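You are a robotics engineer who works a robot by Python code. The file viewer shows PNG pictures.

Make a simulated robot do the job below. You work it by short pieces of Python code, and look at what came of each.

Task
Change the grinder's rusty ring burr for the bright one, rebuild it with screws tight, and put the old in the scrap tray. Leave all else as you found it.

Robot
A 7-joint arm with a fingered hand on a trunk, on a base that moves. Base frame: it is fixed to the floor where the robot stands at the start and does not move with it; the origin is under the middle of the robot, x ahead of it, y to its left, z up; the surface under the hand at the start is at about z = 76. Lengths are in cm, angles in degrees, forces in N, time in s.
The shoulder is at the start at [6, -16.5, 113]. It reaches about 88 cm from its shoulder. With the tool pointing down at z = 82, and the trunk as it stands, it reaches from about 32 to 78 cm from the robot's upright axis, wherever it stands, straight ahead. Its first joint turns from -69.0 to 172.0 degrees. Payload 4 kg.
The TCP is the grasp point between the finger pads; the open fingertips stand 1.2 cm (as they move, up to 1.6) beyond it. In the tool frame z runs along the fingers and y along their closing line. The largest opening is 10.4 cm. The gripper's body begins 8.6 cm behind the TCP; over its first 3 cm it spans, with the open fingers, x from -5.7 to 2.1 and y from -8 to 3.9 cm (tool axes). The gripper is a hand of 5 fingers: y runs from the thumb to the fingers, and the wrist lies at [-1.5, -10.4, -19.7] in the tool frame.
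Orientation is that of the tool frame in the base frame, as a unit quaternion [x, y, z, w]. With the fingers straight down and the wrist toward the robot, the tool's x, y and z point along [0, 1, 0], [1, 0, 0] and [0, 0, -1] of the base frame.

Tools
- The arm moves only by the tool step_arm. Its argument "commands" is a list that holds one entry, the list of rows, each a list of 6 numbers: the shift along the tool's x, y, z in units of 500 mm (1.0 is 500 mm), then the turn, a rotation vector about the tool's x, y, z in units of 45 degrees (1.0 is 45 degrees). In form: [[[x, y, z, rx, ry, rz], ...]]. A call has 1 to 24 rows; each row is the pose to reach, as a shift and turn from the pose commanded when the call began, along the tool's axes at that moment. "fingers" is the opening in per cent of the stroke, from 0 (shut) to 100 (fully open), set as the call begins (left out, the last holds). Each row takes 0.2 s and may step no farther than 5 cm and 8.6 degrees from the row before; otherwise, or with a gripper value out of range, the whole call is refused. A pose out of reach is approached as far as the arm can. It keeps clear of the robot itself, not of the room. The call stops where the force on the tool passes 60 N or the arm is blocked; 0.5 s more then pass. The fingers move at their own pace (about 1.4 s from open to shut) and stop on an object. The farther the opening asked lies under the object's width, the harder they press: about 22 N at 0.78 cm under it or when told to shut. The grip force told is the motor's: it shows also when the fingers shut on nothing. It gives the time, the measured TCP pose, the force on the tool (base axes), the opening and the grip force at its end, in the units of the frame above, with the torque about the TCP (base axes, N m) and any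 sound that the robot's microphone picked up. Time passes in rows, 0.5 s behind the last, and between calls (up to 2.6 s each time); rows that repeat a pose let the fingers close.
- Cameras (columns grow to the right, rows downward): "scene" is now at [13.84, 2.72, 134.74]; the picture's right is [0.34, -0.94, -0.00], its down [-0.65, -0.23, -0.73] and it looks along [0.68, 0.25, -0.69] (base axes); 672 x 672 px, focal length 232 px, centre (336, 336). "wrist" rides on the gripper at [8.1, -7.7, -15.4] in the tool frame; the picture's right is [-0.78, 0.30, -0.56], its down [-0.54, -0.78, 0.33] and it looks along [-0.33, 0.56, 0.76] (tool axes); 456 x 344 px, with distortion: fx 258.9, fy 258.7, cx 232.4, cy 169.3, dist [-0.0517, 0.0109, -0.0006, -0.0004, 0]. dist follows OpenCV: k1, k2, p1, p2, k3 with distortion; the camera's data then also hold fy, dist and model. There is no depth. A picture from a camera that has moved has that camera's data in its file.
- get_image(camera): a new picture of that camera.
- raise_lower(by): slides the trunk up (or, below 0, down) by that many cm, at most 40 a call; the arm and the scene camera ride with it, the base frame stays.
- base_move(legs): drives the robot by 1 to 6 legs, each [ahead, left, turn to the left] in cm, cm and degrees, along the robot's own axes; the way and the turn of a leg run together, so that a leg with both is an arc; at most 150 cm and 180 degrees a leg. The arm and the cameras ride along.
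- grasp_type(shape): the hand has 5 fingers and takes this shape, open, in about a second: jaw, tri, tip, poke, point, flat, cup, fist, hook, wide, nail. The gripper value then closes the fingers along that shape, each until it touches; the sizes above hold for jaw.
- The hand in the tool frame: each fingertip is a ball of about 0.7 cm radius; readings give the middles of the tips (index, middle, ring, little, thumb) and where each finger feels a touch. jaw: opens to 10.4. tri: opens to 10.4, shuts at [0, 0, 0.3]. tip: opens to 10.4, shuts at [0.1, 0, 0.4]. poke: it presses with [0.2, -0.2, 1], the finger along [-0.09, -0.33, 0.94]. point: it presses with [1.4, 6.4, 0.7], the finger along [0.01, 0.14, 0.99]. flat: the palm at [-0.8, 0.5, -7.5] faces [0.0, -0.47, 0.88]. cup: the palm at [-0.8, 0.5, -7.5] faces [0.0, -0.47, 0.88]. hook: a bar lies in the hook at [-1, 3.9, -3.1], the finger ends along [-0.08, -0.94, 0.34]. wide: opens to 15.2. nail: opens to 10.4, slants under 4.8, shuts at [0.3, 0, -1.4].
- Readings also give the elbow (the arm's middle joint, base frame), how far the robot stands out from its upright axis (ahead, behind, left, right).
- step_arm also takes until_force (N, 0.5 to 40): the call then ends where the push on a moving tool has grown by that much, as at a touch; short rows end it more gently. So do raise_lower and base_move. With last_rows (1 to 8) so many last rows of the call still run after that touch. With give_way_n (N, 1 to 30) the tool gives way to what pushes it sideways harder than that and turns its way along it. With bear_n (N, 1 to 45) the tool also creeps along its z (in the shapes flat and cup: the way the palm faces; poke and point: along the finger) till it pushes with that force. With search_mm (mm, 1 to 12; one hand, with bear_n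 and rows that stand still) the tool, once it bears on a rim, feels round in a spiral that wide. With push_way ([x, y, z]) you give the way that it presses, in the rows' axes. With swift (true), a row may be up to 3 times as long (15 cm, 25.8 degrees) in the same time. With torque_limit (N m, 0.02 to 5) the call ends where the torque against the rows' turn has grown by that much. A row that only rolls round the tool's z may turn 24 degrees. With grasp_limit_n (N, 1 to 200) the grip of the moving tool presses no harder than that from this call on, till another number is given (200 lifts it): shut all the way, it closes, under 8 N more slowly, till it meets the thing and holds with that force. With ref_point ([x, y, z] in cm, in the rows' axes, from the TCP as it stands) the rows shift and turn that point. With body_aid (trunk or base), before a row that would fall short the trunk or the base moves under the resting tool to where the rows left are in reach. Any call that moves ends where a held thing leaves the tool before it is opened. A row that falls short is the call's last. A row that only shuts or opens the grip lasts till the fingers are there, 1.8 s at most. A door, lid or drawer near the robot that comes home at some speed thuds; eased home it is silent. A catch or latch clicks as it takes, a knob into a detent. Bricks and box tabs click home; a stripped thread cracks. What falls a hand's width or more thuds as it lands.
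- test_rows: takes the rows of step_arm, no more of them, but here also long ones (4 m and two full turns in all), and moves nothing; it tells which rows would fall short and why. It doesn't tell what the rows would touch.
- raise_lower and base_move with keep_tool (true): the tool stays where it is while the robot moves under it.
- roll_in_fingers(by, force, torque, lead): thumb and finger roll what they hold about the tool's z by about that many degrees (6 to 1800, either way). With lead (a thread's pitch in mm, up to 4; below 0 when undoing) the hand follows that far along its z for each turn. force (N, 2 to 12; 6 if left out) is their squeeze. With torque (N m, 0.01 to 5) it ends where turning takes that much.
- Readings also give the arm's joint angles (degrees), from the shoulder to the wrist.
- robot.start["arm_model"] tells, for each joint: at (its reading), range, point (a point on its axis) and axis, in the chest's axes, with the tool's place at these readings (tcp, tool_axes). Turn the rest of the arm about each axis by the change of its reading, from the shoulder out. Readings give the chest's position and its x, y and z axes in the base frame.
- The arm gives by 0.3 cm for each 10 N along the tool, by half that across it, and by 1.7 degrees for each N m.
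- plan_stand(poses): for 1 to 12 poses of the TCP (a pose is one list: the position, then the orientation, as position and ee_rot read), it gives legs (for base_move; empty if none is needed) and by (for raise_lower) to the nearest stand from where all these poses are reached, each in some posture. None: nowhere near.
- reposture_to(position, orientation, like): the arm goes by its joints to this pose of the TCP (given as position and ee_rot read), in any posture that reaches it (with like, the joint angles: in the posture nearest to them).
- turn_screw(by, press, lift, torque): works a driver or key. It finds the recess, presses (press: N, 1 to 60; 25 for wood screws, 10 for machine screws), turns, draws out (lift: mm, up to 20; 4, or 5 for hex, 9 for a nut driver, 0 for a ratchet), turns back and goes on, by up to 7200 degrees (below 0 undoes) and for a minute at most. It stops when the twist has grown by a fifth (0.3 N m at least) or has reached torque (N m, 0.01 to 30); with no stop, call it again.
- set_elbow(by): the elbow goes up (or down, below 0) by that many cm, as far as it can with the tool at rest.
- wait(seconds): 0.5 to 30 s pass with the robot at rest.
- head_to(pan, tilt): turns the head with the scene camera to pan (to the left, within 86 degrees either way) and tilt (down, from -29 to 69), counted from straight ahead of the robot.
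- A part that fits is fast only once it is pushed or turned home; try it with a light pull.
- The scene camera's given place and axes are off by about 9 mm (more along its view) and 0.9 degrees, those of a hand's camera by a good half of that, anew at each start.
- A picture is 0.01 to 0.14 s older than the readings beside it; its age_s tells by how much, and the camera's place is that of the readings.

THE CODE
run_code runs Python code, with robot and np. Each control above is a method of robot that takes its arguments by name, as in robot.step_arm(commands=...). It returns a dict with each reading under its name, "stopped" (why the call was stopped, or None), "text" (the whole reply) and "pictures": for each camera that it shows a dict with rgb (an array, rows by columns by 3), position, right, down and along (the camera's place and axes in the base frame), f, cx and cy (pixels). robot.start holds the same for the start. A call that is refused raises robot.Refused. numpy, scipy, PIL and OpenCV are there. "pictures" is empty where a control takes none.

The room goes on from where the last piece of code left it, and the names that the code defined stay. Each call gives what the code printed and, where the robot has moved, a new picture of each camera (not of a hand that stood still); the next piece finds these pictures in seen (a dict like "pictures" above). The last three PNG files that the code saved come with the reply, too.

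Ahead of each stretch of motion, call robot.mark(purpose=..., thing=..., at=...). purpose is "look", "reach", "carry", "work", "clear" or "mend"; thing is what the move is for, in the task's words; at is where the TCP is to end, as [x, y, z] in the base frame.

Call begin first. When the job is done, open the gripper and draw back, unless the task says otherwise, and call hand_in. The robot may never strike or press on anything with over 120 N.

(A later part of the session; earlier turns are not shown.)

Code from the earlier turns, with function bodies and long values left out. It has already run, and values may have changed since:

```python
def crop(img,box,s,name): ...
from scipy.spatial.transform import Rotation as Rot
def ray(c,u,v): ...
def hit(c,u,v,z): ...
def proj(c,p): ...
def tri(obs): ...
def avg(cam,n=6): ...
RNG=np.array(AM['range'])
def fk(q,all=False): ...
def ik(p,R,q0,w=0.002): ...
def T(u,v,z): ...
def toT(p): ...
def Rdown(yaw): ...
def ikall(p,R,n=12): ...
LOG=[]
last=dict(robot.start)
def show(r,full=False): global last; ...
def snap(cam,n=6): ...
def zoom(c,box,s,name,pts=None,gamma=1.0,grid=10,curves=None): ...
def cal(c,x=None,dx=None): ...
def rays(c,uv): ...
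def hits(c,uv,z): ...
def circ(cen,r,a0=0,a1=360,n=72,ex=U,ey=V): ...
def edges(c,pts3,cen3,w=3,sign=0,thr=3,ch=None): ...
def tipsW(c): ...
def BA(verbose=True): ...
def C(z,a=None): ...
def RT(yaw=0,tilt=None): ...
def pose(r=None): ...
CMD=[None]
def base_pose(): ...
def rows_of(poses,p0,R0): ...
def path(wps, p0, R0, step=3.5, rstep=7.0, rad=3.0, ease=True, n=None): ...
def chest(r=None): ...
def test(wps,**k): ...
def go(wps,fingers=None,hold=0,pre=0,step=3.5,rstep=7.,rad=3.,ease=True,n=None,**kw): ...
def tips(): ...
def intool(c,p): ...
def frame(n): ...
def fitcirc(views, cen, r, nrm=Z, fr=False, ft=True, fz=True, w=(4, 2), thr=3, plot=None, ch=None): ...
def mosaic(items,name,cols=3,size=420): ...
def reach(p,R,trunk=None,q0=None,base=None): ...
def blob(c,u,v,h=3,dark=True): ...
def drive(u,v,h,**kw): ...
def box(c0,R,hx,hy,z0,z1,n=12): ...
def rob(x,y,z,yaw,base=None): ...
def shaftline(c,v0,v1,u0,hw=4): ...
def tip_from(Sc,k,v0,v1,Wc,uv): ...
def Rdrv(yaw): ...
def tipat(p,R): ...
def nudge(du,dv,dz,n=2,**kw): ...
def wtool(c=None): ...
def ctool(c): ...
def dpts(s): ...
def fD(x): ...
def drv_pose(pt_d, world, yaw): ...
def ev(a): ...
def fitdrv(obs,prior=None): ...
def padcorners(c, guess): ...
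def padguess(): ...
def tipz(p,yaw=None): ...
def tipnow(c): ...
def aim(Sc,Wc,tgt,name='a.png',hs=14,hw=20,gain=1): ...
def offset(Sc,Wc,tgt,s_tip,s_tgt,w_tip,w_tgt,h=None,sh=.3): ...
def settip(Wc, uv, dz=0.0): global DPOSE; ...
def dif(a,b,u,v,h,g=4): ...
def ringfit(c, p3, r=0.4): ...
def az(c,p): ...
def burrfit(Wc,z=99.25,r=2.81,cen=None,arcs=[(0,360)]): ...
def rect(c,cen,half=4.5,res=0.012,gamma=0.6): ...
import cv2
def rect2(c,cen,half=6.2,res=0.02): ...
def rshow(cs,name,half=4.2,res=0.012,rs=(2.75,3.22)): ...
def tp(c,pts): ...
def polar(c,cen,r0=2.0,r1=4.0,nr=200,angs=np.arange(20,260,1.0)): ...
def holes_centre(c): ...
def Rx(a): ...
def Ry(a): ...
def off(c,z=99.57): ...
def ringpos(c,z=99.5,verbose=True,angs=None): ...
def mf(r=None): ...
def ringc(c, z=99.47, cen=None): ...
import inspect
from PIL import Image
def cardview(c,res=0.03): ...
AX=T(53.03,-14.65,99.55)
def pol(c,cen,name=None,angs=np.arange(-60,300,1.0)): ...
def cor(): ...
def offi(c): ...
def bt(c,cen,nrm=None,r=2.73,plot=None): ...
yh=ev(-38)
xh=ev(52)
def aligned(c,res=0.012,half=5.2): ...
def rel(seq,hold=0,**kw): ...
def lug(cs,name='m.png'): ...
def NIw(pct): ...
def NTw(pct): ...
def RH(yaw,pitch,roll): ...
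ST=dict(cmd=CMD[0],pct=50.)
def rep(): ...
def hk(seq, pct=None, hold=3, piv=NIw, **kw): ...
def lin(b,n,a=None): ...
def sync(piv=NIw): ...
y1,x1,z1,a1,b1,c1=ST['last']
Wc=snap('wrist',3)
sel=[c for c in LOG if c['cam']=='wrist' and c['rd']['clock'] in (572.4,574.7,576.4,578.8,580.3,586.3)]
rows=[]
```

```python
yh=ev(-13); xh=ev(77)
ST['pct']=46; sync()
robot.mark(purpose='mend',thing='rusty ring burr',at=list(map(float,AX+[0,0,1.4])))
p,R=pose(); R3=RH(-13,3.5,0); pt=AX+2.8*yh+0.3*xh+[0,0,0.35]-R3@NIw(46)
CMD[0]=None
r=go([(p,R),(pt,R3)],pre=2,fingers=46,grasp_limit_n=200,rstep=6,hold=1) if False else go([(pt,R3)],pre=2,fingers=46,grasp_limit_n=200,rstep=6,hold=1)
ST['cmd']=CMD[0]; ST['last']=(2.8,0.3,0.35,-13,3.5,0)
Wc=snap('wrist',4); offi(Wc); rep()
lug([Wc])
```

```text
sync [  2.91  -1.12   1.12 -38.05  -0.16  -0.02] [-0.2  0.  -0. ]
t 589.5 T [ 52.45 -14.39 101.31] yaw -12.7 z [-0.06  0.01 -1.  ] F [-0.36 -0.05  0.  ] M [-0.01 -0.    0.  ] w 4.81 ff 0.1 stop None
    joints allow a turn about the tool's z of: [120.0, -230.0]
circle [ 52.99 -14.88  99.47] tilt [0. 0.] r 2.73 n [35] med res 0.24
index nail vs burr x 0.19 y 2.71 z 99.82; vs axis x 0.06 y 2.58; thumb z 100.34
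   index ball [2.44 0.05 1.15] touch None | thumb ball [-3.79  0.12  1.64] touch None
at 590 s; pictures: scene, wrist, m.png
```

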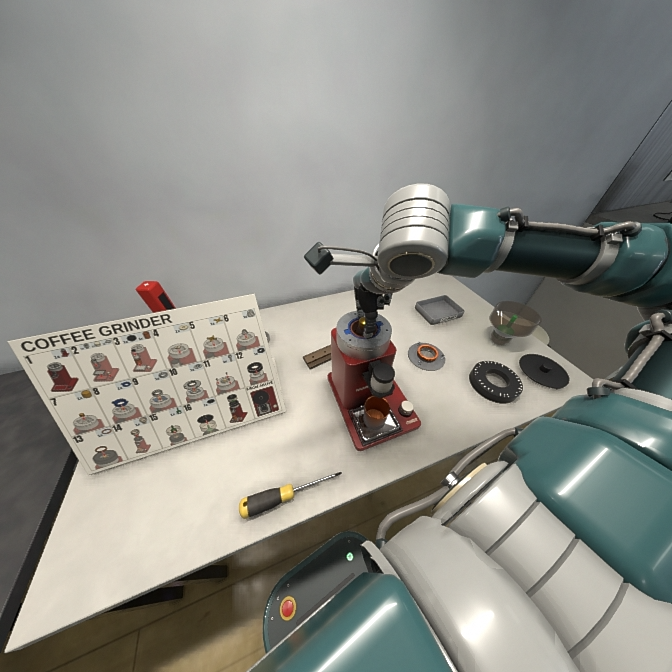

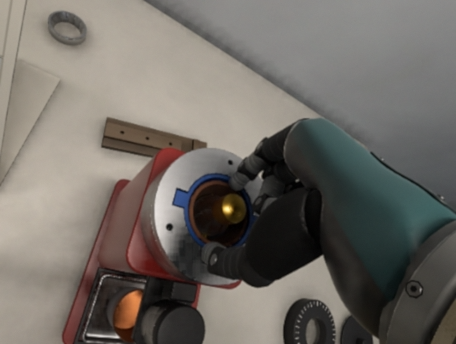

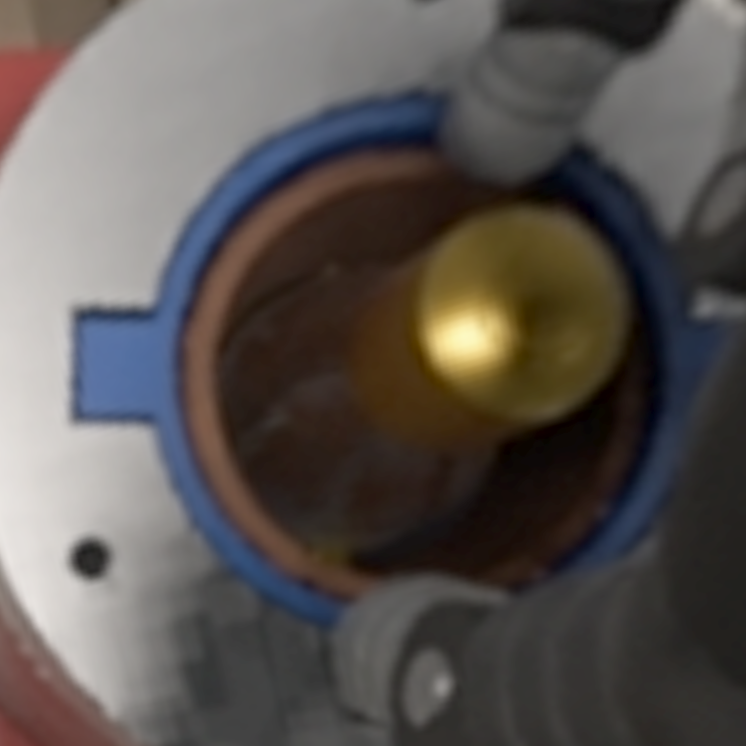

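```python
robot.mark(purpose='work',thing='rusty ring burr',at=list(map(float,pose()[0]+[0,0,-0.7])))
A=(-13,3.5,0)
r=hk([(3.05,0.17,0.2)+A,(3.05,0.17,-0.15)+A,(3.02,0.17,-0.4)+A,(2.9,0.17,-0.52)+A,(2.75,0.17,-0.55)+A,(2.6,0.17,-0.55)+A,(2.45,0.17,-0.55)+A,(2.35,0.17,-0.55)+A])
Wc=snap('wrist',3); offi(Wc)
```

```text
t 592.2 T [ 52.25 -14.56 100.66] yaw -12.7 z [-0.05  0.01 -1.  ] F [ 2.97 -0.74  3.1 ] M [-0.05 -0.13  0.01] w 4.96 ff 0.0 stop None
    mean force: [2.17, 0.22, 2.32]
    touch: [[-0.36, 3.39, 1.07], -, -, -, -]
    joints allow a turn about the tool's z of: [110.0, -230.0]
   index ball [ 2.38 -0.14  0.53] touch [ 2.55 -0.43 -0.15] | thumb ball [-3.94 -0.09  0.97] touch None
   F (yh,xh,z) 2.2 -0.2 2.3
circle [ 52.98 -14.82  99.47] tilt [0. 0.] r 2.73 n [56] med res 0.31
index nail vs burr x -0.06 y 2.68 z 99.20; vs axis x -0.14 y 2.53; thumb z 99.67
at 592 s; pictures: scene, wrist
```

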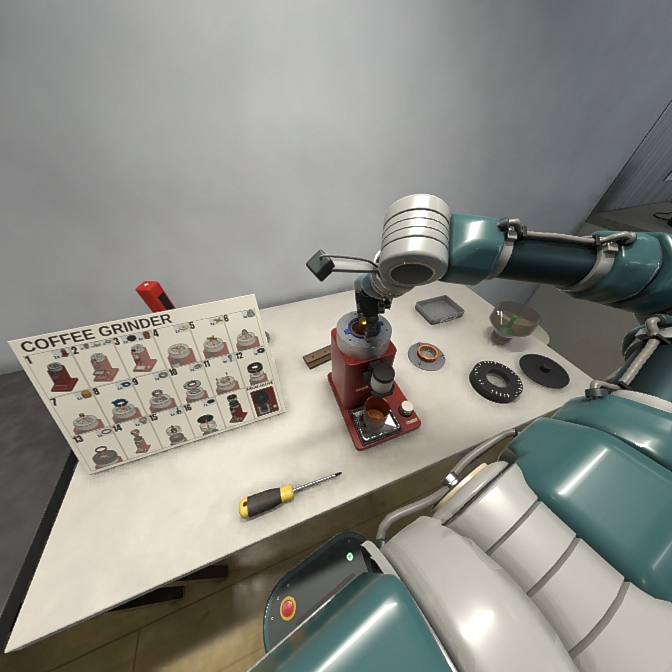

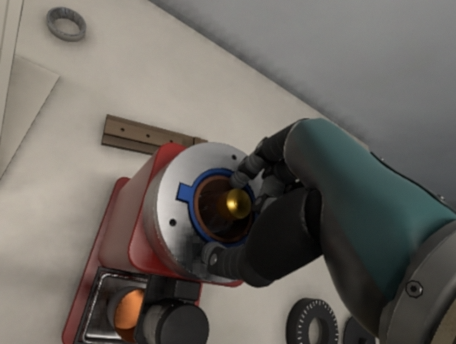

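```python
r=hk([(2.33,0.2,-0.72)+A,(2.18,0.2,-0.75)+A,(2.03,0.2,-0.75)+A])
```

```text
t 593.9 T [ 51.69 -14.38 100.64] yaw -12.9 z [-0.06  0.01 -1.  ] F [ 2.02 -0.18  3.2 ] M [0.03 0.06 0.01] w 4.7 ff 0.0 stop None
    mean force: [2.77, 0.58, 4.17]
    touch: [[0.08, 2.48, 0.44], -, -, -, [0.37, -3.53, 1.24]]
    joints allow a turn about the tool's z of: [110.0, -240.0]
   index ball [ 1.57 -0.04  0.53] touch [1.08 0.05 0.49] | thumb ball [-4.5  -0.03  1.07] touch [-4.97  0.32  0.08]
   F (yh,xh,z) 2.8 -0.0 4.2
at 594 s; pictures: scene, wrist
```

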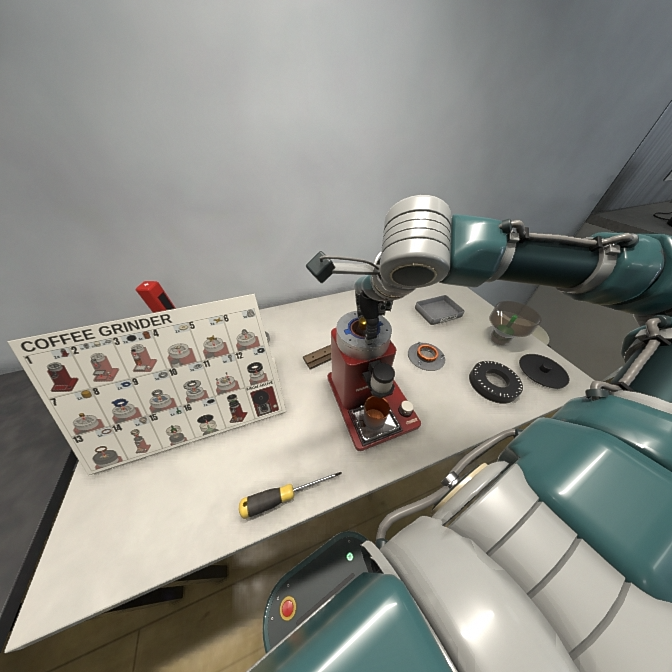

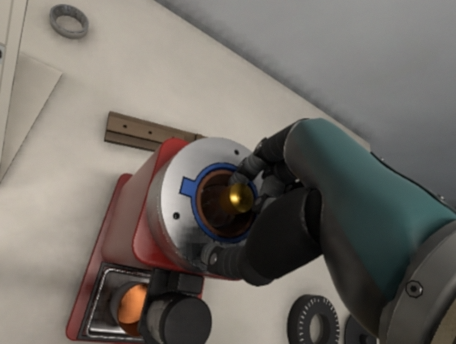

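```python
B=(7,5.5,15)
robot.mark(purpose='mend',thing='rusty ring burr',at=list(map(float,AX+[0,0,1.2])))
r=hk([(2.3,0.2,-0.4)+A,(2.45,0.2,0.3)+A]+lin((3.05,0.0,0.35)+B,4,a=(2.45,0.2,0.3)+A),hold=1)
Wc=snap('wrist',4)
def offc(c):
    ce=burrfit(c,z=99.47,r=2.73)+c['R']@np.array([0.1,-0.14,0]); t=np.array(c['tips'])
    a=c['tcp']+c['R']@(t[0]+[0.32,0.2,0.84]); b=c['tcp']+c['R']@(t[4]+[0.4,-0.38,0.86])
    print('index corner vs burr x %.2f y %.2f z %.2f; vs axis x %.2f y %.2f; thumb z %.2f'%((a-ce)@xh,(a-ce)@yh,a[2],(a-AX)@xh,(a-AX)@yh,b[2]))
offc(Wc); lug([Wc])
```

```text
t 595.8 T [ 52.67 -15.48 101.61] yaw 7.2 z [-0.06 -0.27 -0.96] F [ 0.85 -0.07  0.8 ] M [-0.04  0.03  0.01] w 4.78 ff 0.1 stop None
    joints allow a turn about the tool's z of: [120.0, -210.0]
   index ball [2.74 0.06 1.38] touch None | thumb ball [-3.1  -2.01  2.15] touch None
circle [ 52.82 -14.78  99.47] tilt [-0.  0.] r 2.73 n [56] med res 0.19
index corner vs burr x 0.31 y 3.16 z 100.02; vs axis x 0.18 y 2.81; thumb z 100.80
at 596 s; pictures: scene, wrist, m.png
```

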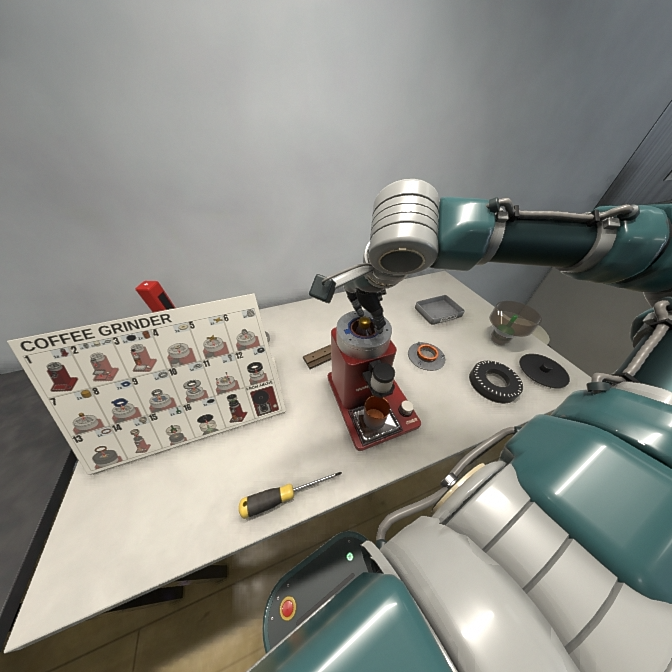

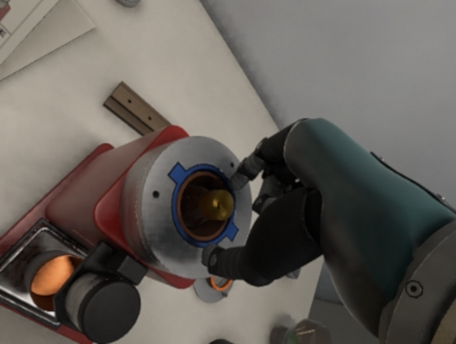

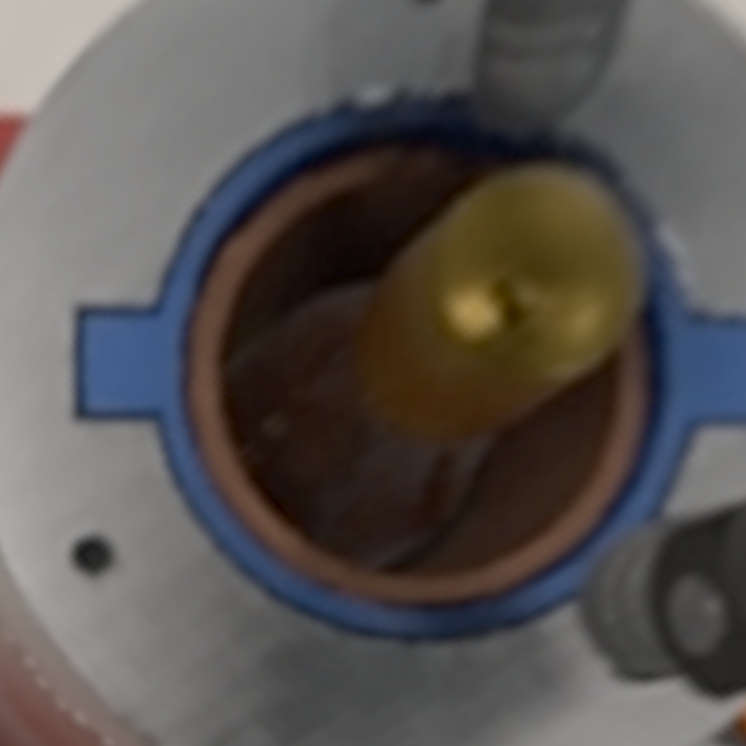

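```python
pw=list(RH(*B).T@[0,0,-1])
robot.mark(purpose='work',thing='rusty ring burr',at=list(map(float,pose()[0]+[0,0,-0.9])))
r=hk([(3.0,-0.2,0.0)+B,(3.0,-0.2,-0.35)+B,(3.0,-0.2,-0.5)+B],hold=4,bear_n=7,push_way=pw)
sync()
y1,x1,z1=ST['last'][:3]; B1=ST['last'][3:]
r=hk(lin((y1-0.55,x1,z1)+B1,5),hold=3,bear_n=7,push_way=pw)
sync()
Wc=snap('wrist',3); offc(Wc)
```

```text
t 597.4 T [ 52.73 -15.76 100.56] yaw 7.2 z [-0.05 -0.27 -0.96] F [-1.46  1.35  7.2 ] M [-0.02 -0.11  0.01] w 4.7 ff 0.1 stop None
    mean force: [-1.18, 0.08, 8.39]
    touch: [[-0.1, 3.09, 1.03], -, -, -, [0.35, -3.61, 1.18]]
    joints allow a turn about the tool's z of: [120.0, -220.0]
   index ball [ 2.72 -0.29  0.39] touch [ 2.9  -0.45 -0.22] | thumb ball [-2.97 -2.27  1.06] touch [-3.52 -2.4   0.09]
   F (yh,xh,z) -1.1 0.3 8.4
sync [ 2.95 -0.08 -0.54  7.25  4.92 15.02] [  4.9 -15.    0. ]
t 599.3 T [ 52.34 -15.56 100.62] yaw 7.0 z [-0.05 -0.27 -0.96] F [ 1.08 -2.39  6.5 ] M [ 0.02 -0.19 -0.03] w 4.99 ff 0.1 stop None
    mean force: [1.0, -0.91, 6.96]
    touch: [[0.03, 3.3, 1.02], -, -, -, [0.32, -3.58, 1.17]]
    joints allow a turn about the tool's z of: [120.0, -220.0]
   index ball [2.6  0.   0.44] touch [ 2.63 -0.17 -0.2 ] | thumb ball [-3.4  -2.15  1.12] touch [-3.92 -2.29  0.16]
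   F (yh,xh,z) 0.8 -1.1 7.0
sync [ 2.53  0.01 -0.48  6.99  4.83 15.12] [  4.8 -15.1  -0. ]
circle [ 53.22 -14.99  99.47] tilt [0. 0.] r 2.73 n [51] med res 0.46
index corner vs burr x 0.38 y 2.59 z 99.08; vs axis x 0.13 y 2.68; thumb z 99.77
at 599 s; pictures: scene, wrist
```

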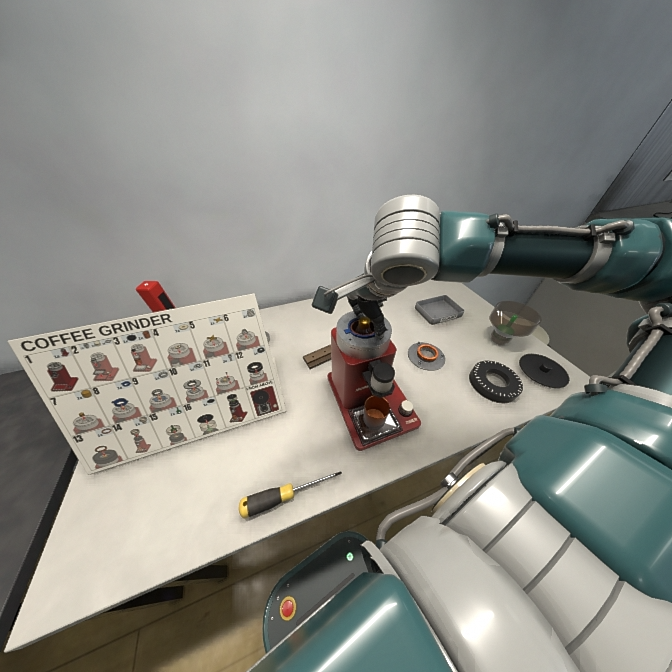

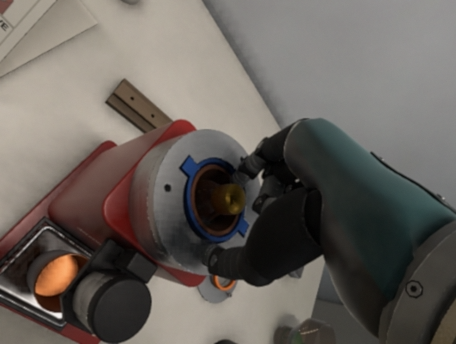

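```python
y1,x1,z1=ST['last'][:3]; B1=ST['last'][3:]
r=hk(lin((y1-0.4,x1-0.05,z1)+B1,3),hold=3)
```

```text
t 601.0 T [ 52.01 -15.51 100.6 ] yaw 6.9 z [-0.05 -0.27 -0.96] F [ 5.64 -0.01  6.6 ] M [ 0.01 -0.29 -0.06] w 5.17 ff 0.0 stop None
    mean force: [4.98, 1.61, 7.47]
    touch: [[0.18, 3.49, 0.98], -, -, -, -]
    joints allow a turn about the tool's z of: [120.0, -220.0]
   index ball [ 2.37 -0.13  0.42] touch [ 2.42  0.01 -0.22] | thumb ball [-3.74 -2.18  1.08] touch None
   F (yh,xh,z) 5.2 0.5 7.5
at 601 s; pictures: scene, wrist
```

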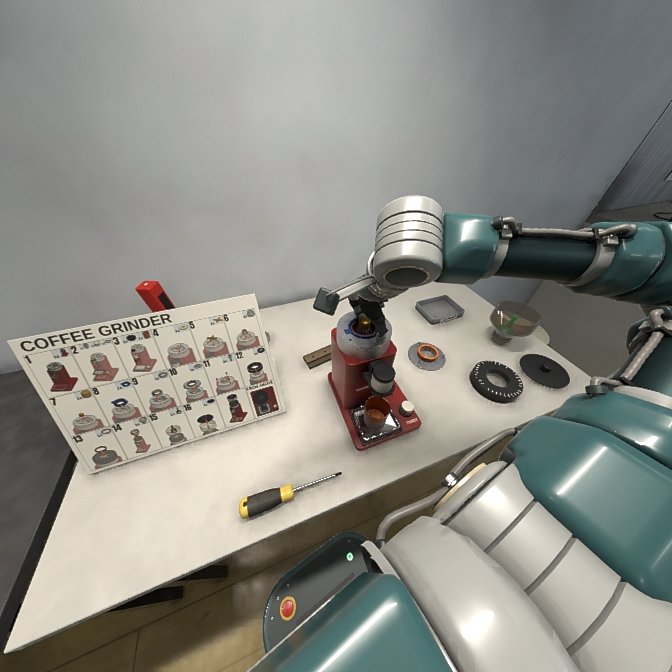

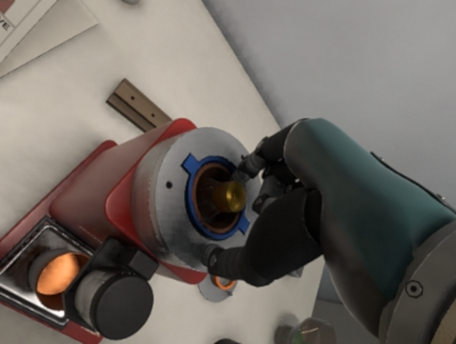

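```python
y1,x1,z1=ST['last'][:3]; B1=ST['last'][3:]
r=hk([(y1-0.08,x1,z1)+B1]+lin((y1-0.08,x1,z1+1.35)+B1,6,a=(y1-0.08,x1,z1)+B1),hold=2)
Wc=snap('wrist',3)
zoom(Wc,(155,145,275,265),7.5,'z1.png',gamma=0.7,grid=20)
```

```text
t 603.2 T [ 51.99 -15.6  101.65] yaw 7.0 z [-0.05 -0.27 -0.96] F [10.66 -0.84  0.2 ] M [ 0.   -0.2  -0.02] w 4.88 ff 0.2 stop None
    mean force: [8.69, 3.98, 0.37]
    touch: [[0.21, 3.51, 1.2], -, -, -, -]
    joints allow a turn about the tool's z of: [120.0, -220.0]
   index ball [ 2.2  -0.21  1.37] touch [ 2.42 -0.1   0.59] | thumb ball [-3.74 -2.27  2.15] touch None
   F (yh,xh,z) 9.3 2.0 0.4
at 603 s; pictures: scene, wrist, z1.png
```

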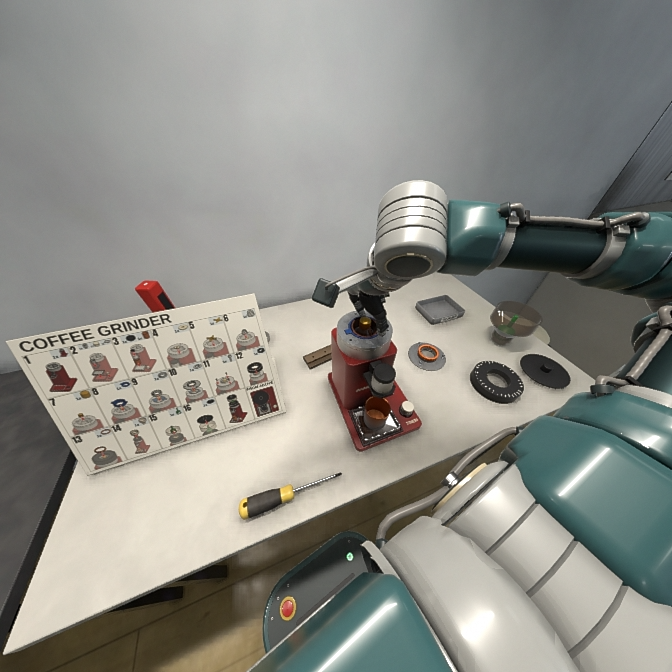

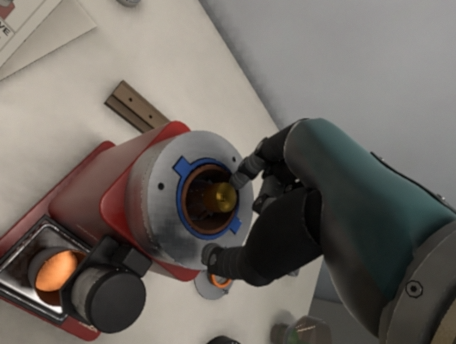

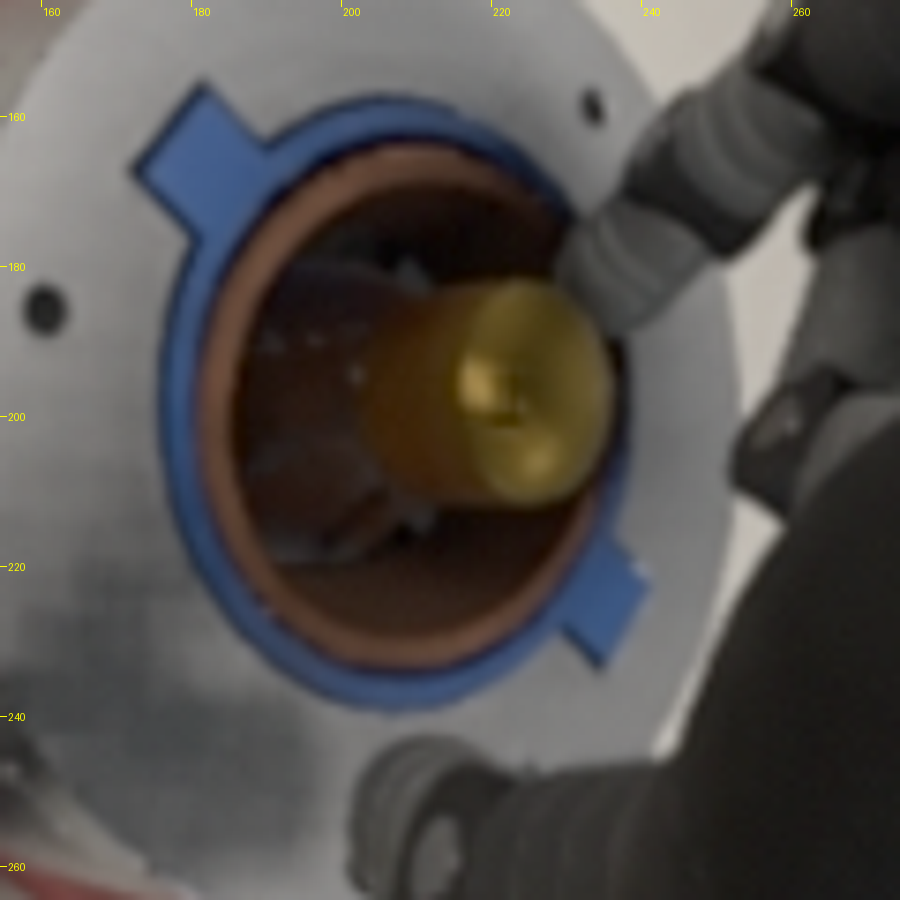

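```python
def Fm():
    for l in last['text'].split('\n'):
        if l.startswith('mean force'):
            F=np.array(eval(l.split(':')[1])); return np.array([F@yh,F@xh,F[2]])
    F=np.array(last['contact_force']); return np.array([F@yh,F@xh,F[2]])
y1,x1,z1=ST['last'][:3]
r=hk(lin((y1+0.22,x1+0.1,z1+0.25,22,-2,15),5),hold=2)
if Fm()[0]>3.5:
    y1,x1,z1=ST['last'][:3]; F=Fm(); dy=np.clip((F[0]-6)/15,-0.15,0.15); dx=np.clip(F[1]/20,-0.1,0.1)
    r=hk([(y1+dy,x1+dx,z1,22,-2,15)]+lin((y1+dy,x1+dx,z1,32,-6,15),3,a=(y1+dy,x1+dx,z1,22,-2,15)),hold=2,pct=36)
Wc=snap('wrist',3)
zoom(Wc,(155,135,275,255),7.5,'z1.png',gamma=0.7,grid=20)
```

```text
t 604.7 T [ 52.21 -16.27 101.57] yaw 21.7 z [ 0.12 -0.23 -0.97] F [ 9.96 -1.39  1.6 ] M [-0.01 -0.15 -0.13] w 4.68 ff 0.0 stop None
    mean force: [9.14, 3.95, 1.35]
    touch: [[0.26, 3.23, 1.14], -, -, -, -]
    joints allow a turn about the tool's z of: [10.0, -210.0]
   index ball [ 2.13 -0.12  1.7 ] touch [2.28 0.06 0.95] | thumb ball [-2.98 -3.58  1.71] touch None
   F (yh,xh,z) 9.8 1.9 1.4
t 606.1 T [ 52.7  -16.51 101.44] yaw 32.0 z [ 0.21 -0.17 -0.96] F [-0.97 -0.42  0.  ] M [-0.05  0.02 -0.01] w 3.69 ff 0.1 stop None
    mean force: [-0.02, -0.2, 0.36]
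    joints allow a turn about the tool's z of: [10.0, -210.0]
   index ball [ 2.11 -0.12  1.78] touch None | thumb ball [-1.77 -3.83  1.36] touch None
   F (yh,xh,z) -0.1 -0.2 0.4
at 606 s; pictures: scene, wrist, z1.png
```

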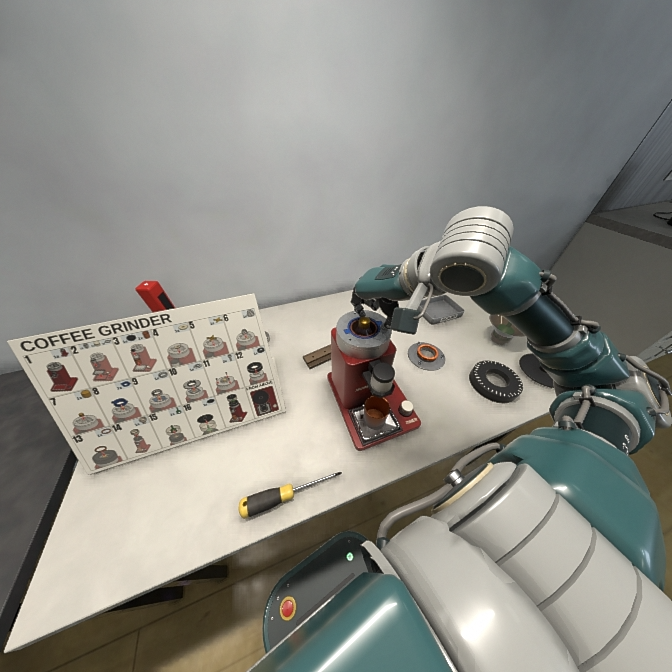

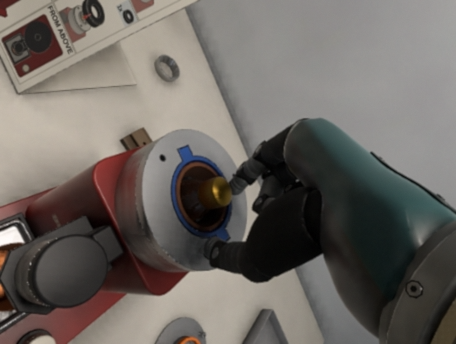

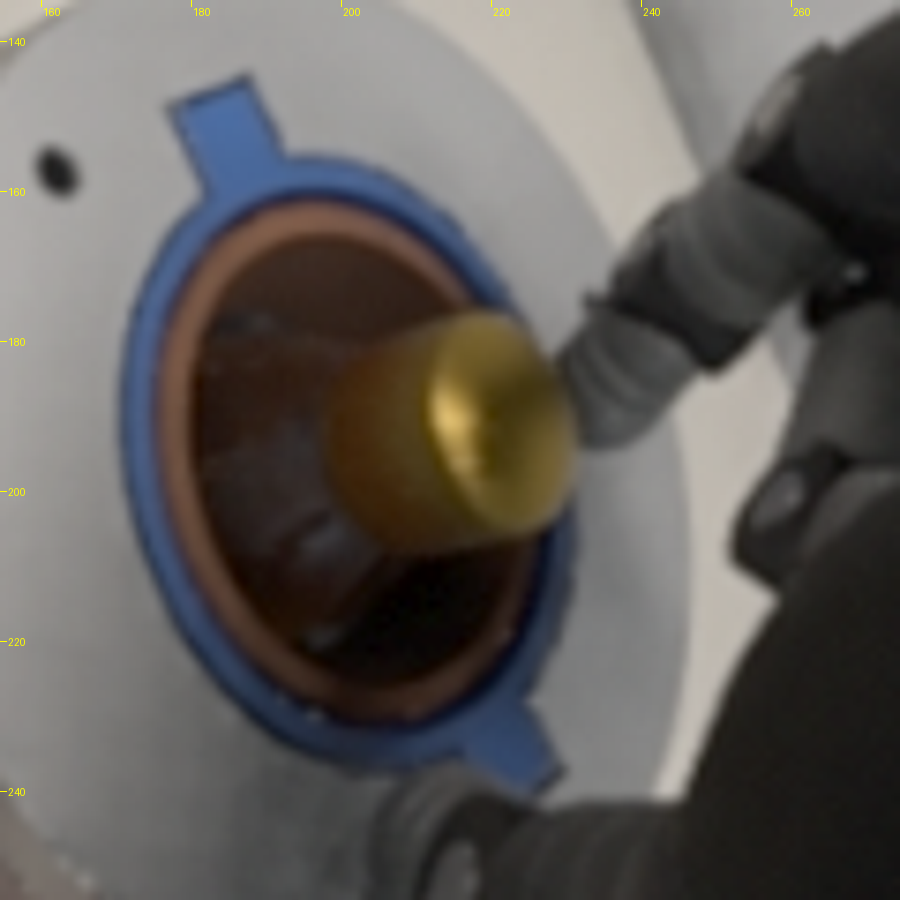

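```python
tips()
print([ (j['range']) for j in robot.start['arm_model']['joints']] if 'joints' in robot.start['arm_model'] else robot.start['arm_model'])
q=np.array(last['joint angles'])
for a in [(10,0,15),(-20,0,20),(-45,2,20),(-70,2,20),(-55,-6,18),(-38,-16,15),(-10,-6,10),(13,0,5)]:
    R=RH(*a); e,q,el,wr=reach(AX+[0,0,1.5]+(-1.0)*R[:,0],R,q0=q); print(a,np.round(e,2),np.round(q),el.round(0),wr.round(0))
test([(AX+[0,0,2.2]+T(-1,0,0),RH(-70,2,20))])
```

```text
tips [[-0.08, 2.65, 0.39], [-0.81, -0.34, -4.81], [-2.5, -0.68, -5.51], [-3.49, -0.79, -6.18], [0.02, -2.73, 0.29]] q [1.0, 73.8, 33.7, 139.6, 76.9, -89.9, 14.3] elbow [ 25.67 -41.4  101.19] trunkz 109.59
{'at': [-9.87, 132.0, 34.47, 112.42, 109.98, -62.35, 45.61], 'range': [[-66.0, 170.0], [-23.0, 147.0], [-147.0, 147.0], [2.0, 144.0], [-164.0, 164.0], [-115.0, 115.0], [-172.0, 172.0]], 'point': [[5.83, -9.17, 0.03], [5.83, -16.17, 0.05], [6.99, -23.73, 6.79], [11.46, -40.62, 23.08], [20.27, -35.21, 24.52], [37.1, -21.42, 24.53], [40.42, -21.44, 20.14]], 'axis': [[0.0, -1.0, 0.0029], [-0.9855, 0.0005, 0.1699], [0.1137, -0.7413, 0.6615], [-0.4537, 0.5536, 0.6983], [0.7737, 0.6335, 0.0004], [0.5706, -0.6971, 0.434], [0.6028, -0.0033, -0.7979]], 'slides': [False, False, False, False, False, False, False], 'tcp': [47.57, -20.01, 4.81], 'tool_axes': [[-0.0007, 1.0, -0.0046], [1.0, 0.0007, 0.0013], [0.0013, -0.0046, -1.0]]}
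Traceback (most recent call last):
  File "code16", line 46, in reach
    q,e=ik(cR.T@(p-cp),cR.T@R,np.array(last['joint angles']) if q0 is None else q0)
        ~~^^^^^^^^^^^^^^^^^^^^^^^^^^^^^^^^^^^^^^^^^^^^^^^^^^^^^^^^^^^^^^^^^^^^^^^^^
  File "code4", line 17, in ik
    s=least_squares(f,q0,bounds=(RNG[:,0]+2,RNG[:,1]-2))
  File "code4", line 16, in f
    a,b=fk(q); return np.r_[a-p,Rot.from_matrix(b@R.T).as_rotvec()*30,(q-q0)*w]
        ~~^^^
  File "code4", line 9, in fk
    Ri=Rot.from_rotvec(AX[i]*np.radians(q[i]-Q0[i])).as_matrix()
       ~~~~~~~~~~~~~~~^^^^^^^^^^^^^^^^^^^^^^^^^^^^^^
ValueError: Expected `rot_vec` to have shape (3,) or (N, 3), got ()
at 606 s; pictures: none, as the robot has not moved
```

```python
src=inspect.getsource(fk); print(src)
am=robot.start['arm_model']
JAX=np.array(am['axis'],float); JAX/=np.linalg.norm(JAX,axis=1)[:,None]
exec(src.replace('AX[','JAX['))
cp,cR=chest(); a,b=fk(np.array(last['joint angles'])); print(toT(cR@a+cp),toT(pose()[0]))
q=np.array(last['joint angles'])
for a in [(10,0,15),(-20,0,20),(-45,2,20),(-70,2,20),(-55,-6,18),(-38,-16,15),(-10,-6,10),(13,0,5)]:
    R=RH(*a); e,q,el,wr=reach(AX+[0,0,1.5]+(-1.0)*R[:,0],R,q0=q); print(a,np.round(e,2),np.round(q),el.round(0),wr.round(0))
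test([(AX+[0,0,2.2]+T(-1,0,0),RH(-70,2,20))])
```

```text
[ 52.51 -16.37 101.39] [ 52.7  -16.51 101.44]
(10, 0, 15) 0.0 [-11. 100.  33. 139.  76. -85.  49.] [ 27. -42. 116.] [ 42. -14. 121.]
(-20, 0, 20) 0.0 [-21. 123.  36. 135.  82. -94.  85.] [ 31. -35. 127.] [ 45.  -7. 120.]
(-45, 2, 20) 0.0 [ -26.  132.   37.  126.   95. -100.  104.] [ 34. -31. 130.] [ 49.  -5. 121.]
(-70, 2, 20) 0.0 [ -30.  137.   35.  117.  107. -105.  121.] [ 36. -29. 131.] [ 54.  -4. 121.]
(-55, -6, 18) 0.0 [ -28.  138.   35.  127.   96. -102.  119.] [ 35. -28. 132.] [ 49.  -2. 119.]
(-38, -16, 15) 0.0 [-24. 135.  34. 140.  79. -99. 118.] [ 33. -30. 132.] [ 43.  -3. 117.]
(-10, -6, 10) 0.18 [-12. 105.  33. 142.  71. -90.  75.] [ 28. -41. 119.] [ 41. -12. 120.]
(13, 0, 5) 0.0 [ -9.  89.  36. 136.  80. -85.  40.] [ 26. -42. 110.] [ 43. -18. 121.]
17 every row is in reach
fingertips at the last pose, as now bent (base frame): [[54.8, 7.0, 100.9], [53.6, 9.7, 106.1], [52.5, 8.9, 107.4], [51.9, 8.4, 108.5], [51.1, 10.7, 101.2]]
at 606 s; pictures: scene, wrist
```

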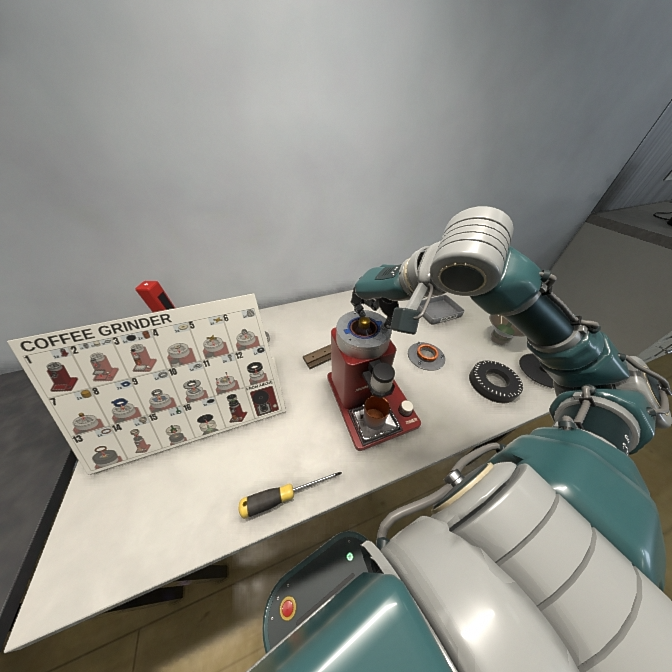

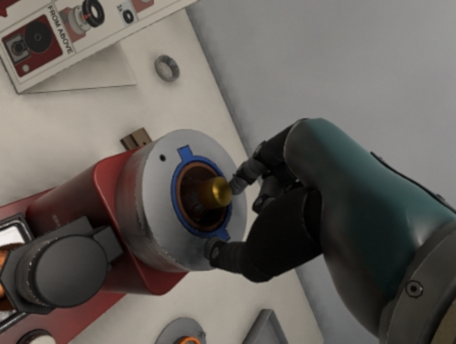

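```python
seqs=[(-70,2,20),(-55,-6,18),(-38,-16,15),(-10,-6,10),(13,0,5)]
for base,tr in [(None,109.6),(None,100),((4,6,10),109.6),((4,2,5),109.6),((5,-1,0),109.6),((3,0,0),109.6),((5,-4,0),109.6)]:
    q=np.array([-26,132,37,126,95,-100,104.]); print(base,tr)
    for a in seqs:
        R=RH(*a); e,q,el,wr=reach(AX+[0,0,1.5]+(-1.0)*R[:,0],R,q0=q,trunk=tr,base=base); print('   ',a,np.round(e,2),np.round(q),el.round(0))
    e,q,el,wr=reach(T(72.8,-56.5,79),RT(-20),q0=np.array([10,90,30,80,80,-60,50.]),trunk=tr,base=base); print('    tray',np.round(e,2),np.round(q))
```

```text
None 109.6
    (-70, 2, 20) 0.0 [ -30.  138.   35.  117.  107. -105.  121.] [ 36. -29. 131.]
    (-55, -6, 18) 0.0 [ -27.  138.   35.  127.   96. -102.  119.] [ 35. -28. 132.]
    (-38, -16, 15) 0.0 [-23. 135.  33. 140.  79. -99. 118.] [ 33. -30. 132.]
    (-10, -6, 10) 0.19 [-12. 106.  32. 142.  71. -90.  76.] [ 28. -41. 119.]
    (13, 0, 5) 0.0 [ -9.  89.  36. 136.  80. -85.  40.] [ 26. -42. 110.]
    tray 0.0 [ 44.  61.  -8.  35.  55. -57. -15.]
None 100
    (-70, 2, 20) 0.0 [ -21.  141.   36.  109.  113. -113.  111.] [ 33. -28. 125.]
    (-55, -6, 18) 0.0 [ -17.  140.   38.  119.  103. -109.  106.] [ 31. -28. 125.]
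    (-38, -16, 15) 0.0 [ -12.  135.   39.  132.   89. -104.  102.] [ 29. -31. 124.]
    (-10, -6, 10) 0.0 [ -4. 112.  40. 133.  86. -93.  67.] [ 26. -39. 114.]
    (13, 0, 5) 0.0 [ -4. 101.  42. 126.  95. -87.  38.] [ 26. -41. 108.]
    tray 0.0 [ 52.  65. -10.  41.  52. -68. -11.]
(4, 6, 10) 109.6
    (-70, 2, 20) 0.0 [ -36.  140.   36.  106.  104. -104.  114.] [ 33. -26. 130.]
    (-55, -6, 18) 0.0 [ -33.  140.   35.  116.   92. -100.  112.] [ 32. -27. 131.]
    (-38, -16, 15) 0.0 [-28. 136.  33. 130.  75. -95. 112.] [ 30. -29. 131.]
    (-10, -6, 10) 0.0 [-17. 113.  29. 133.  69. -79.  75.] [ 24. -38. 123.]
    (13, 0, 5) 0.0 [-14. 100.  31. 126.  81. -71.  39.] [ 22. -41. 116.]
    tray 1.91 [ 69.  52. -12.   7.  44. -48. -27.]
(4, 2, 5) 109.6
    (-70, 2, 20) 0.0 [ -51.  145.   56.  101.  102. -112.  119.] [ 36. -30. 127.]
    (-55, -6, 18) 0.0 [ -48.  145.   55.  111.   91. -109.  115.] [ 35. -30. 128.]
    (-38, -16, 15) 0.0 [ -45.  142.   53.  125.   75. -104.  114.] [ 33. -31. 129.]
    (-10, -6, 10) 0.0 [-40. 122.  54. 130.  70. -83.  81.] [ 27. -40. 124.]
    (13, 0, 5) 0.0 [-41. 112.  57. 125.  81. -68.  48.] [ 24. -44. 120.]
    tray 0.22 [ 72.  44. -14.   8.  40. -49. -22.]
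(5, -1, 0) 109.6
    (-70, 2, 20) 3.73 [ -57.  145.   67.  105.  100. -113.  123.] [ 35. -35. 125.]
    (-55, -6, 18) 3.23 [ -57.  145.   69.  113.   87. -113.  116.] [ 35. -35. 125.]
    (-38, -16, 15) 1.25 [ -59.  145.   71.  123.   72. -113.  112.] [ 36. -35. 124.]
    (-10, -6, 10) 0.0 [-58. 130.  74. 129.  68. -91.  84.] [ 31. -42. 122.]
    (13, 0, 5) 0.0 [-60. 120.  78. 125.  78. -73.  53.] [ 27. -46. 119.]
    tray 0.0 [ 60.  42. -20.  32.  41. -57.  -7.]
(3, 0, 0) 109.6
    (-70, 2, 20) 3.72 [ -58.  145.   67.  101.   97. -113.  119.] [ 34. -34. 124.]
    (-55, -6, 18) 2.92 [ -59.  145.   69.  109.   84. -113.  113.] [ 34. -34. 124.]
    (-38, -16, 15) 0.58 [ -61.  145.   71.  120.   68. -113.  109.] [ 34. -34. 123.]
    (-10, -6, 10) 0.0 [-60. 129.  75. 125.  67. -90.  80.] [ 29. -41. 121.]
    (13, 0, 5) 0.0 [-62. 120.  79. 121.  78. -72.  50.] [ 26. -45. 118.]
    tray 0.52 [ 74.  36. -17.   7.  37. -48. -18.]
(5, -4, 0) 109.6
    (-70, 2, 20) 5.62 [ -59.  145.   71.  106.  100. -113.  126.] [ 36. -38. 124.]
    (-55, -6, 18) 5.31 [ -59.  145.   72.  114.   88. -113.  118.] [ 36. -38. 124.]
    (-38, -16, 15) 3.43 [ -61.  145.   74.  124.   71. -113.  112.] [ 36. -38. 123.]
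    (-10, -6, 10) 0.0 [-61. 135.  78. 127.  69. -94.  87.] [ 33. -43. 122.]
    (13, 0, 5) 0.0 [-64. 125.  82. 125.  76. -76.  58.] [ 30. -47. 119.]
    tray 0.0 [ 55.  43. -21.  43.  41. -60.   1.]
at 606 s; pictures: none, as the robot has not moved
```

```python
def marg(q): return np.min(np.minimum(q-RNG[:,0],RNG[:,1]-q))
for phi in (-13,-30):
  seqs=[(phi+20,5,15),(phi+36,-5,15),(phi+52,-16,13),(phi+78,-6,8),(phi+103,0,0)]
  for base,tr in [((3,6,10),109.6),((2,2,5),109.6),((2,-2,0),109.6),((1,-5,0),109.6),((3,-3,0),104)]:
    q=np.array([-11,100,33,139,76,-85,49.]); out=[]
    for a in seqs:
        R=RH(*a); e,q,el,wr=reach(AX+[0,0,1.5]+(-1.0)*R[:,0],R,q0=q,trunk=tr,base=base); out.append((round(e,1),int(marg(q)),int(q[3]),int(q[1]),int(el[2])))
    tt=[]
    for yw in (-20,20,60):
        e,q,el,wr=reach(T(72.8,-56.5,79),RT(yw),q0=np.array([40,60,0,50,60,-60,0.]),trunk=tr,base=base); tt.append((round(e,1),int(q[3])))
    print(phi,base,tr,[tuple(map(float,o)) for o in out],'tray',[tuple(map(float,o)) for o in tt])
```

```text
-13 (3, 6, 10) 109.6 [(0.0, 20.0, 123.0, 113.0, 122.0), (0.0, 14.0, 129.0, 97.0, 114.0), (0.0, 15.0, 128.0, 79.0, 104.0), (0.0, 33.0, 110.0, 94.0, 112.0), (0.0, 25.0, 93.0, 109.0, 118.0)] tray [(2.5, 6.0), (7.0, 6.0), (12.6, 6.0)]
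-13 (2, 2, 5) 109.6 [(0.0, 18.0, 119.0, 128.0, 127.0), (0.0, 17.0, 126.0, 116.0, 122.0), (0.0, 16.0, 127.0, 101.0, 115.0), (0.0, 20.0, 109.0, 108.0, 117.0), (0.0, 9.0, 91.0, 119.0, 119.0)] tray [(1.5, 6.0), (5.8, 6.0), (11.4, 6.0)]
-13 (2, -2, 0) 109.6 [(0.0, 6.0, 115.0, 140.0, 129.0), (0.0, 16.0, 124.0, 130.0, 126.0), (0.0, 17.0, 126.0, 117.0, 121.0), (0.0, 7.0, 108.0, 118.0, 118.0), (0.0, 2.0, 90.0, 129.0, 119.0)] tray [(0.3, 7.0), (4.3, 6.0), (9.9, 6.0)]
-13 (1, -5, 0) 109.6 [(0.0, 2.0, 112.0, 144.0, 129.0), (0.0, 11.0, 121.0, 135.0, 127.0), (0.0, 18.0, 125.0, 122.0, 122.0), (0.0, 2.0, 107.0, 122.0, 118.0), (0.0, 2.0, 88.0, 134.0, 120.0)] tray [(0.0, 20.0), (3.5, 6.0), (9.1, 6.0)]
-13 (3, -3, 0) 104 [(0.0, 4.0, 112.0, 142.0, 126.0), (0.0, 15.0, 121.0, 131.0, 123.0), (0.0, 18.0, 125.0, 118.0, 117.0), (0.0, 13.0, 107.0, 120.0, 115.0), (0.0, 4.0, 88.0, 130.0, 114.0)] tray [(0.0, 33.0), (2.6, 6.0), (8.3, 6.0)]
-30 (3, 6, 10) 109.6 [(0.0, 21.0, 122.0, 119.0, 125.0), (0.0, 13.0, 130.0, 106.0, 119.0), (0.0, 9.0, 134.0, 85.0, 107.0), (0.0, 26.0, 117.0, 91.0, 111.0), (0.0, 30.0, 100.0, 104.0, 116.0)] tray [(2.5, 6.0), (7.0, 6.0), (12.6, 6.0)]
-30 (2, 2, 5) 109.6 [(0.0, 13.0, 117.0, 133.0, 128.0), (0.0, 16.0, 127.0, 124.0, 126.0), (0.0, 11.0, 132.0, 108.0, 119.0), (0.0, 26.0, 116.0, 107.0, 117.0), (0.0, 13.0, 98.0, 115.0, 118.0)] tray [(1.5, 6.0), (5.8, 6.0), (11.4, 6.0)]
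-30 (2, -2, 0) 109.6 [(0.0, 2.0, 113.0, 144.0, 130.0), (0.0, 9.0, 123.0, 137.0, 128.0), (0.0, 12.0, 131.0, 123.0, 123.0), (0.0, 13.0, 115.0, 118.0, 119.0), (0.0, 2.0, 97.0, 125.0, 118.0)] tray [(0.3, 7.0), (4.3, 6.0), (9.9, 6.0)]
-30 (1, -5, 0) 109.6 [(0.0, 2.0, 109.0, 144.0, 125.0), (0.0, 9.0, 120.0, 137.0, 124.0), (0.0, 8.0, 128.0, 125.0, 120.0), (0.0, 2.0, 114.0, 122.0, 117.0), (0.0, 2.0, 96.0, 129.0, 119.0)] tray [(0.0, 20.0), (3.5, 6.0), (9.1, 6.0)]
-30 (3, -3, 0) 104 [(0.0, 2.0, 110.0, 144.0, 125.0), (0.0, 10.0, 120.0, 136.0, 124.0), (0.0, 14.0, 129.0, 123.0, 119.0), (0.0, 16.0, 114.0, 120.0, 115.0), (0.0, 4.0, 96.0, 126.0, 114.0)] tray [(0.0, 33.0), (2.6, 6.0), (8.3, 6.0)]
at 606 s; pictures: none, as the robot has not moved
```

```python
robot.mark(purpose='mend',thing='rusty ring burr',at=list(map(float,AX+[0,0,1.6])))
r=drive(4,6,10,keep_tool=True)
ST['pct']=46; sync()
y1,x1,z1=ST['last'][:3]
r=hk(lin((2.95,-0.15,0.4)+B,6),pct=46,hold=1)
tips()
Wc=snap('wrist',4); offc(Wc); lug([Wc])
```

```text
t 607.7 T [ 52.58 -16.49 101.55] yaw 32.2 z [ 0.2  -0.17 -0.96] F [-0.6   0.61 -0.4 ] M [-0.   -0.03 -0.01] w 3.69 ff 0.0 stop None
base [3.67 6.22] 9.6
sync [ 2.39  0.5   1.02 32.17 -5.08 14.46] [ -5.1 -14.5   0. ]
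t 610.0 T [ 52.88 -15.77 101.39] yaw 7.3 z [-0.06 -0.27 -0.96] F [0.17 0.59 0.1 ] M [ 0.    0.01 -0.05] w 4.56 ff 0.0 stop None
    joints allow a turn about the tool's z of: [110.0, -180.0]
   index ball [ 2.97 -0.06  1.08] touch None | thumb ball [-2.93 -2.35  1.93] touch None
tips [[0.13, 3.11, 0.45], [-0.81, -0.34, -4.81], [-2.5, -0.68, -5.51], [-3.49, -0.79, -6.18], [-0.03, -3.27, 0.24]] q [-12.5, 119.2, 23.5, 125.7, 84.5, -69.2, 48.5] elbow [ 22.75 -36.83 126.13] trunkz 109.58
circle [ 52.96 -14.94  99.47] tilt [-0.  0.] r 2.73 n [54] med res 0.33
index corner vs burr x 0.32 y 3.21 z 99.72; vs axis x 0.07 y 3.04; thumb z 100.59
at 610 s; pictures: scene, wrist, m.png
```

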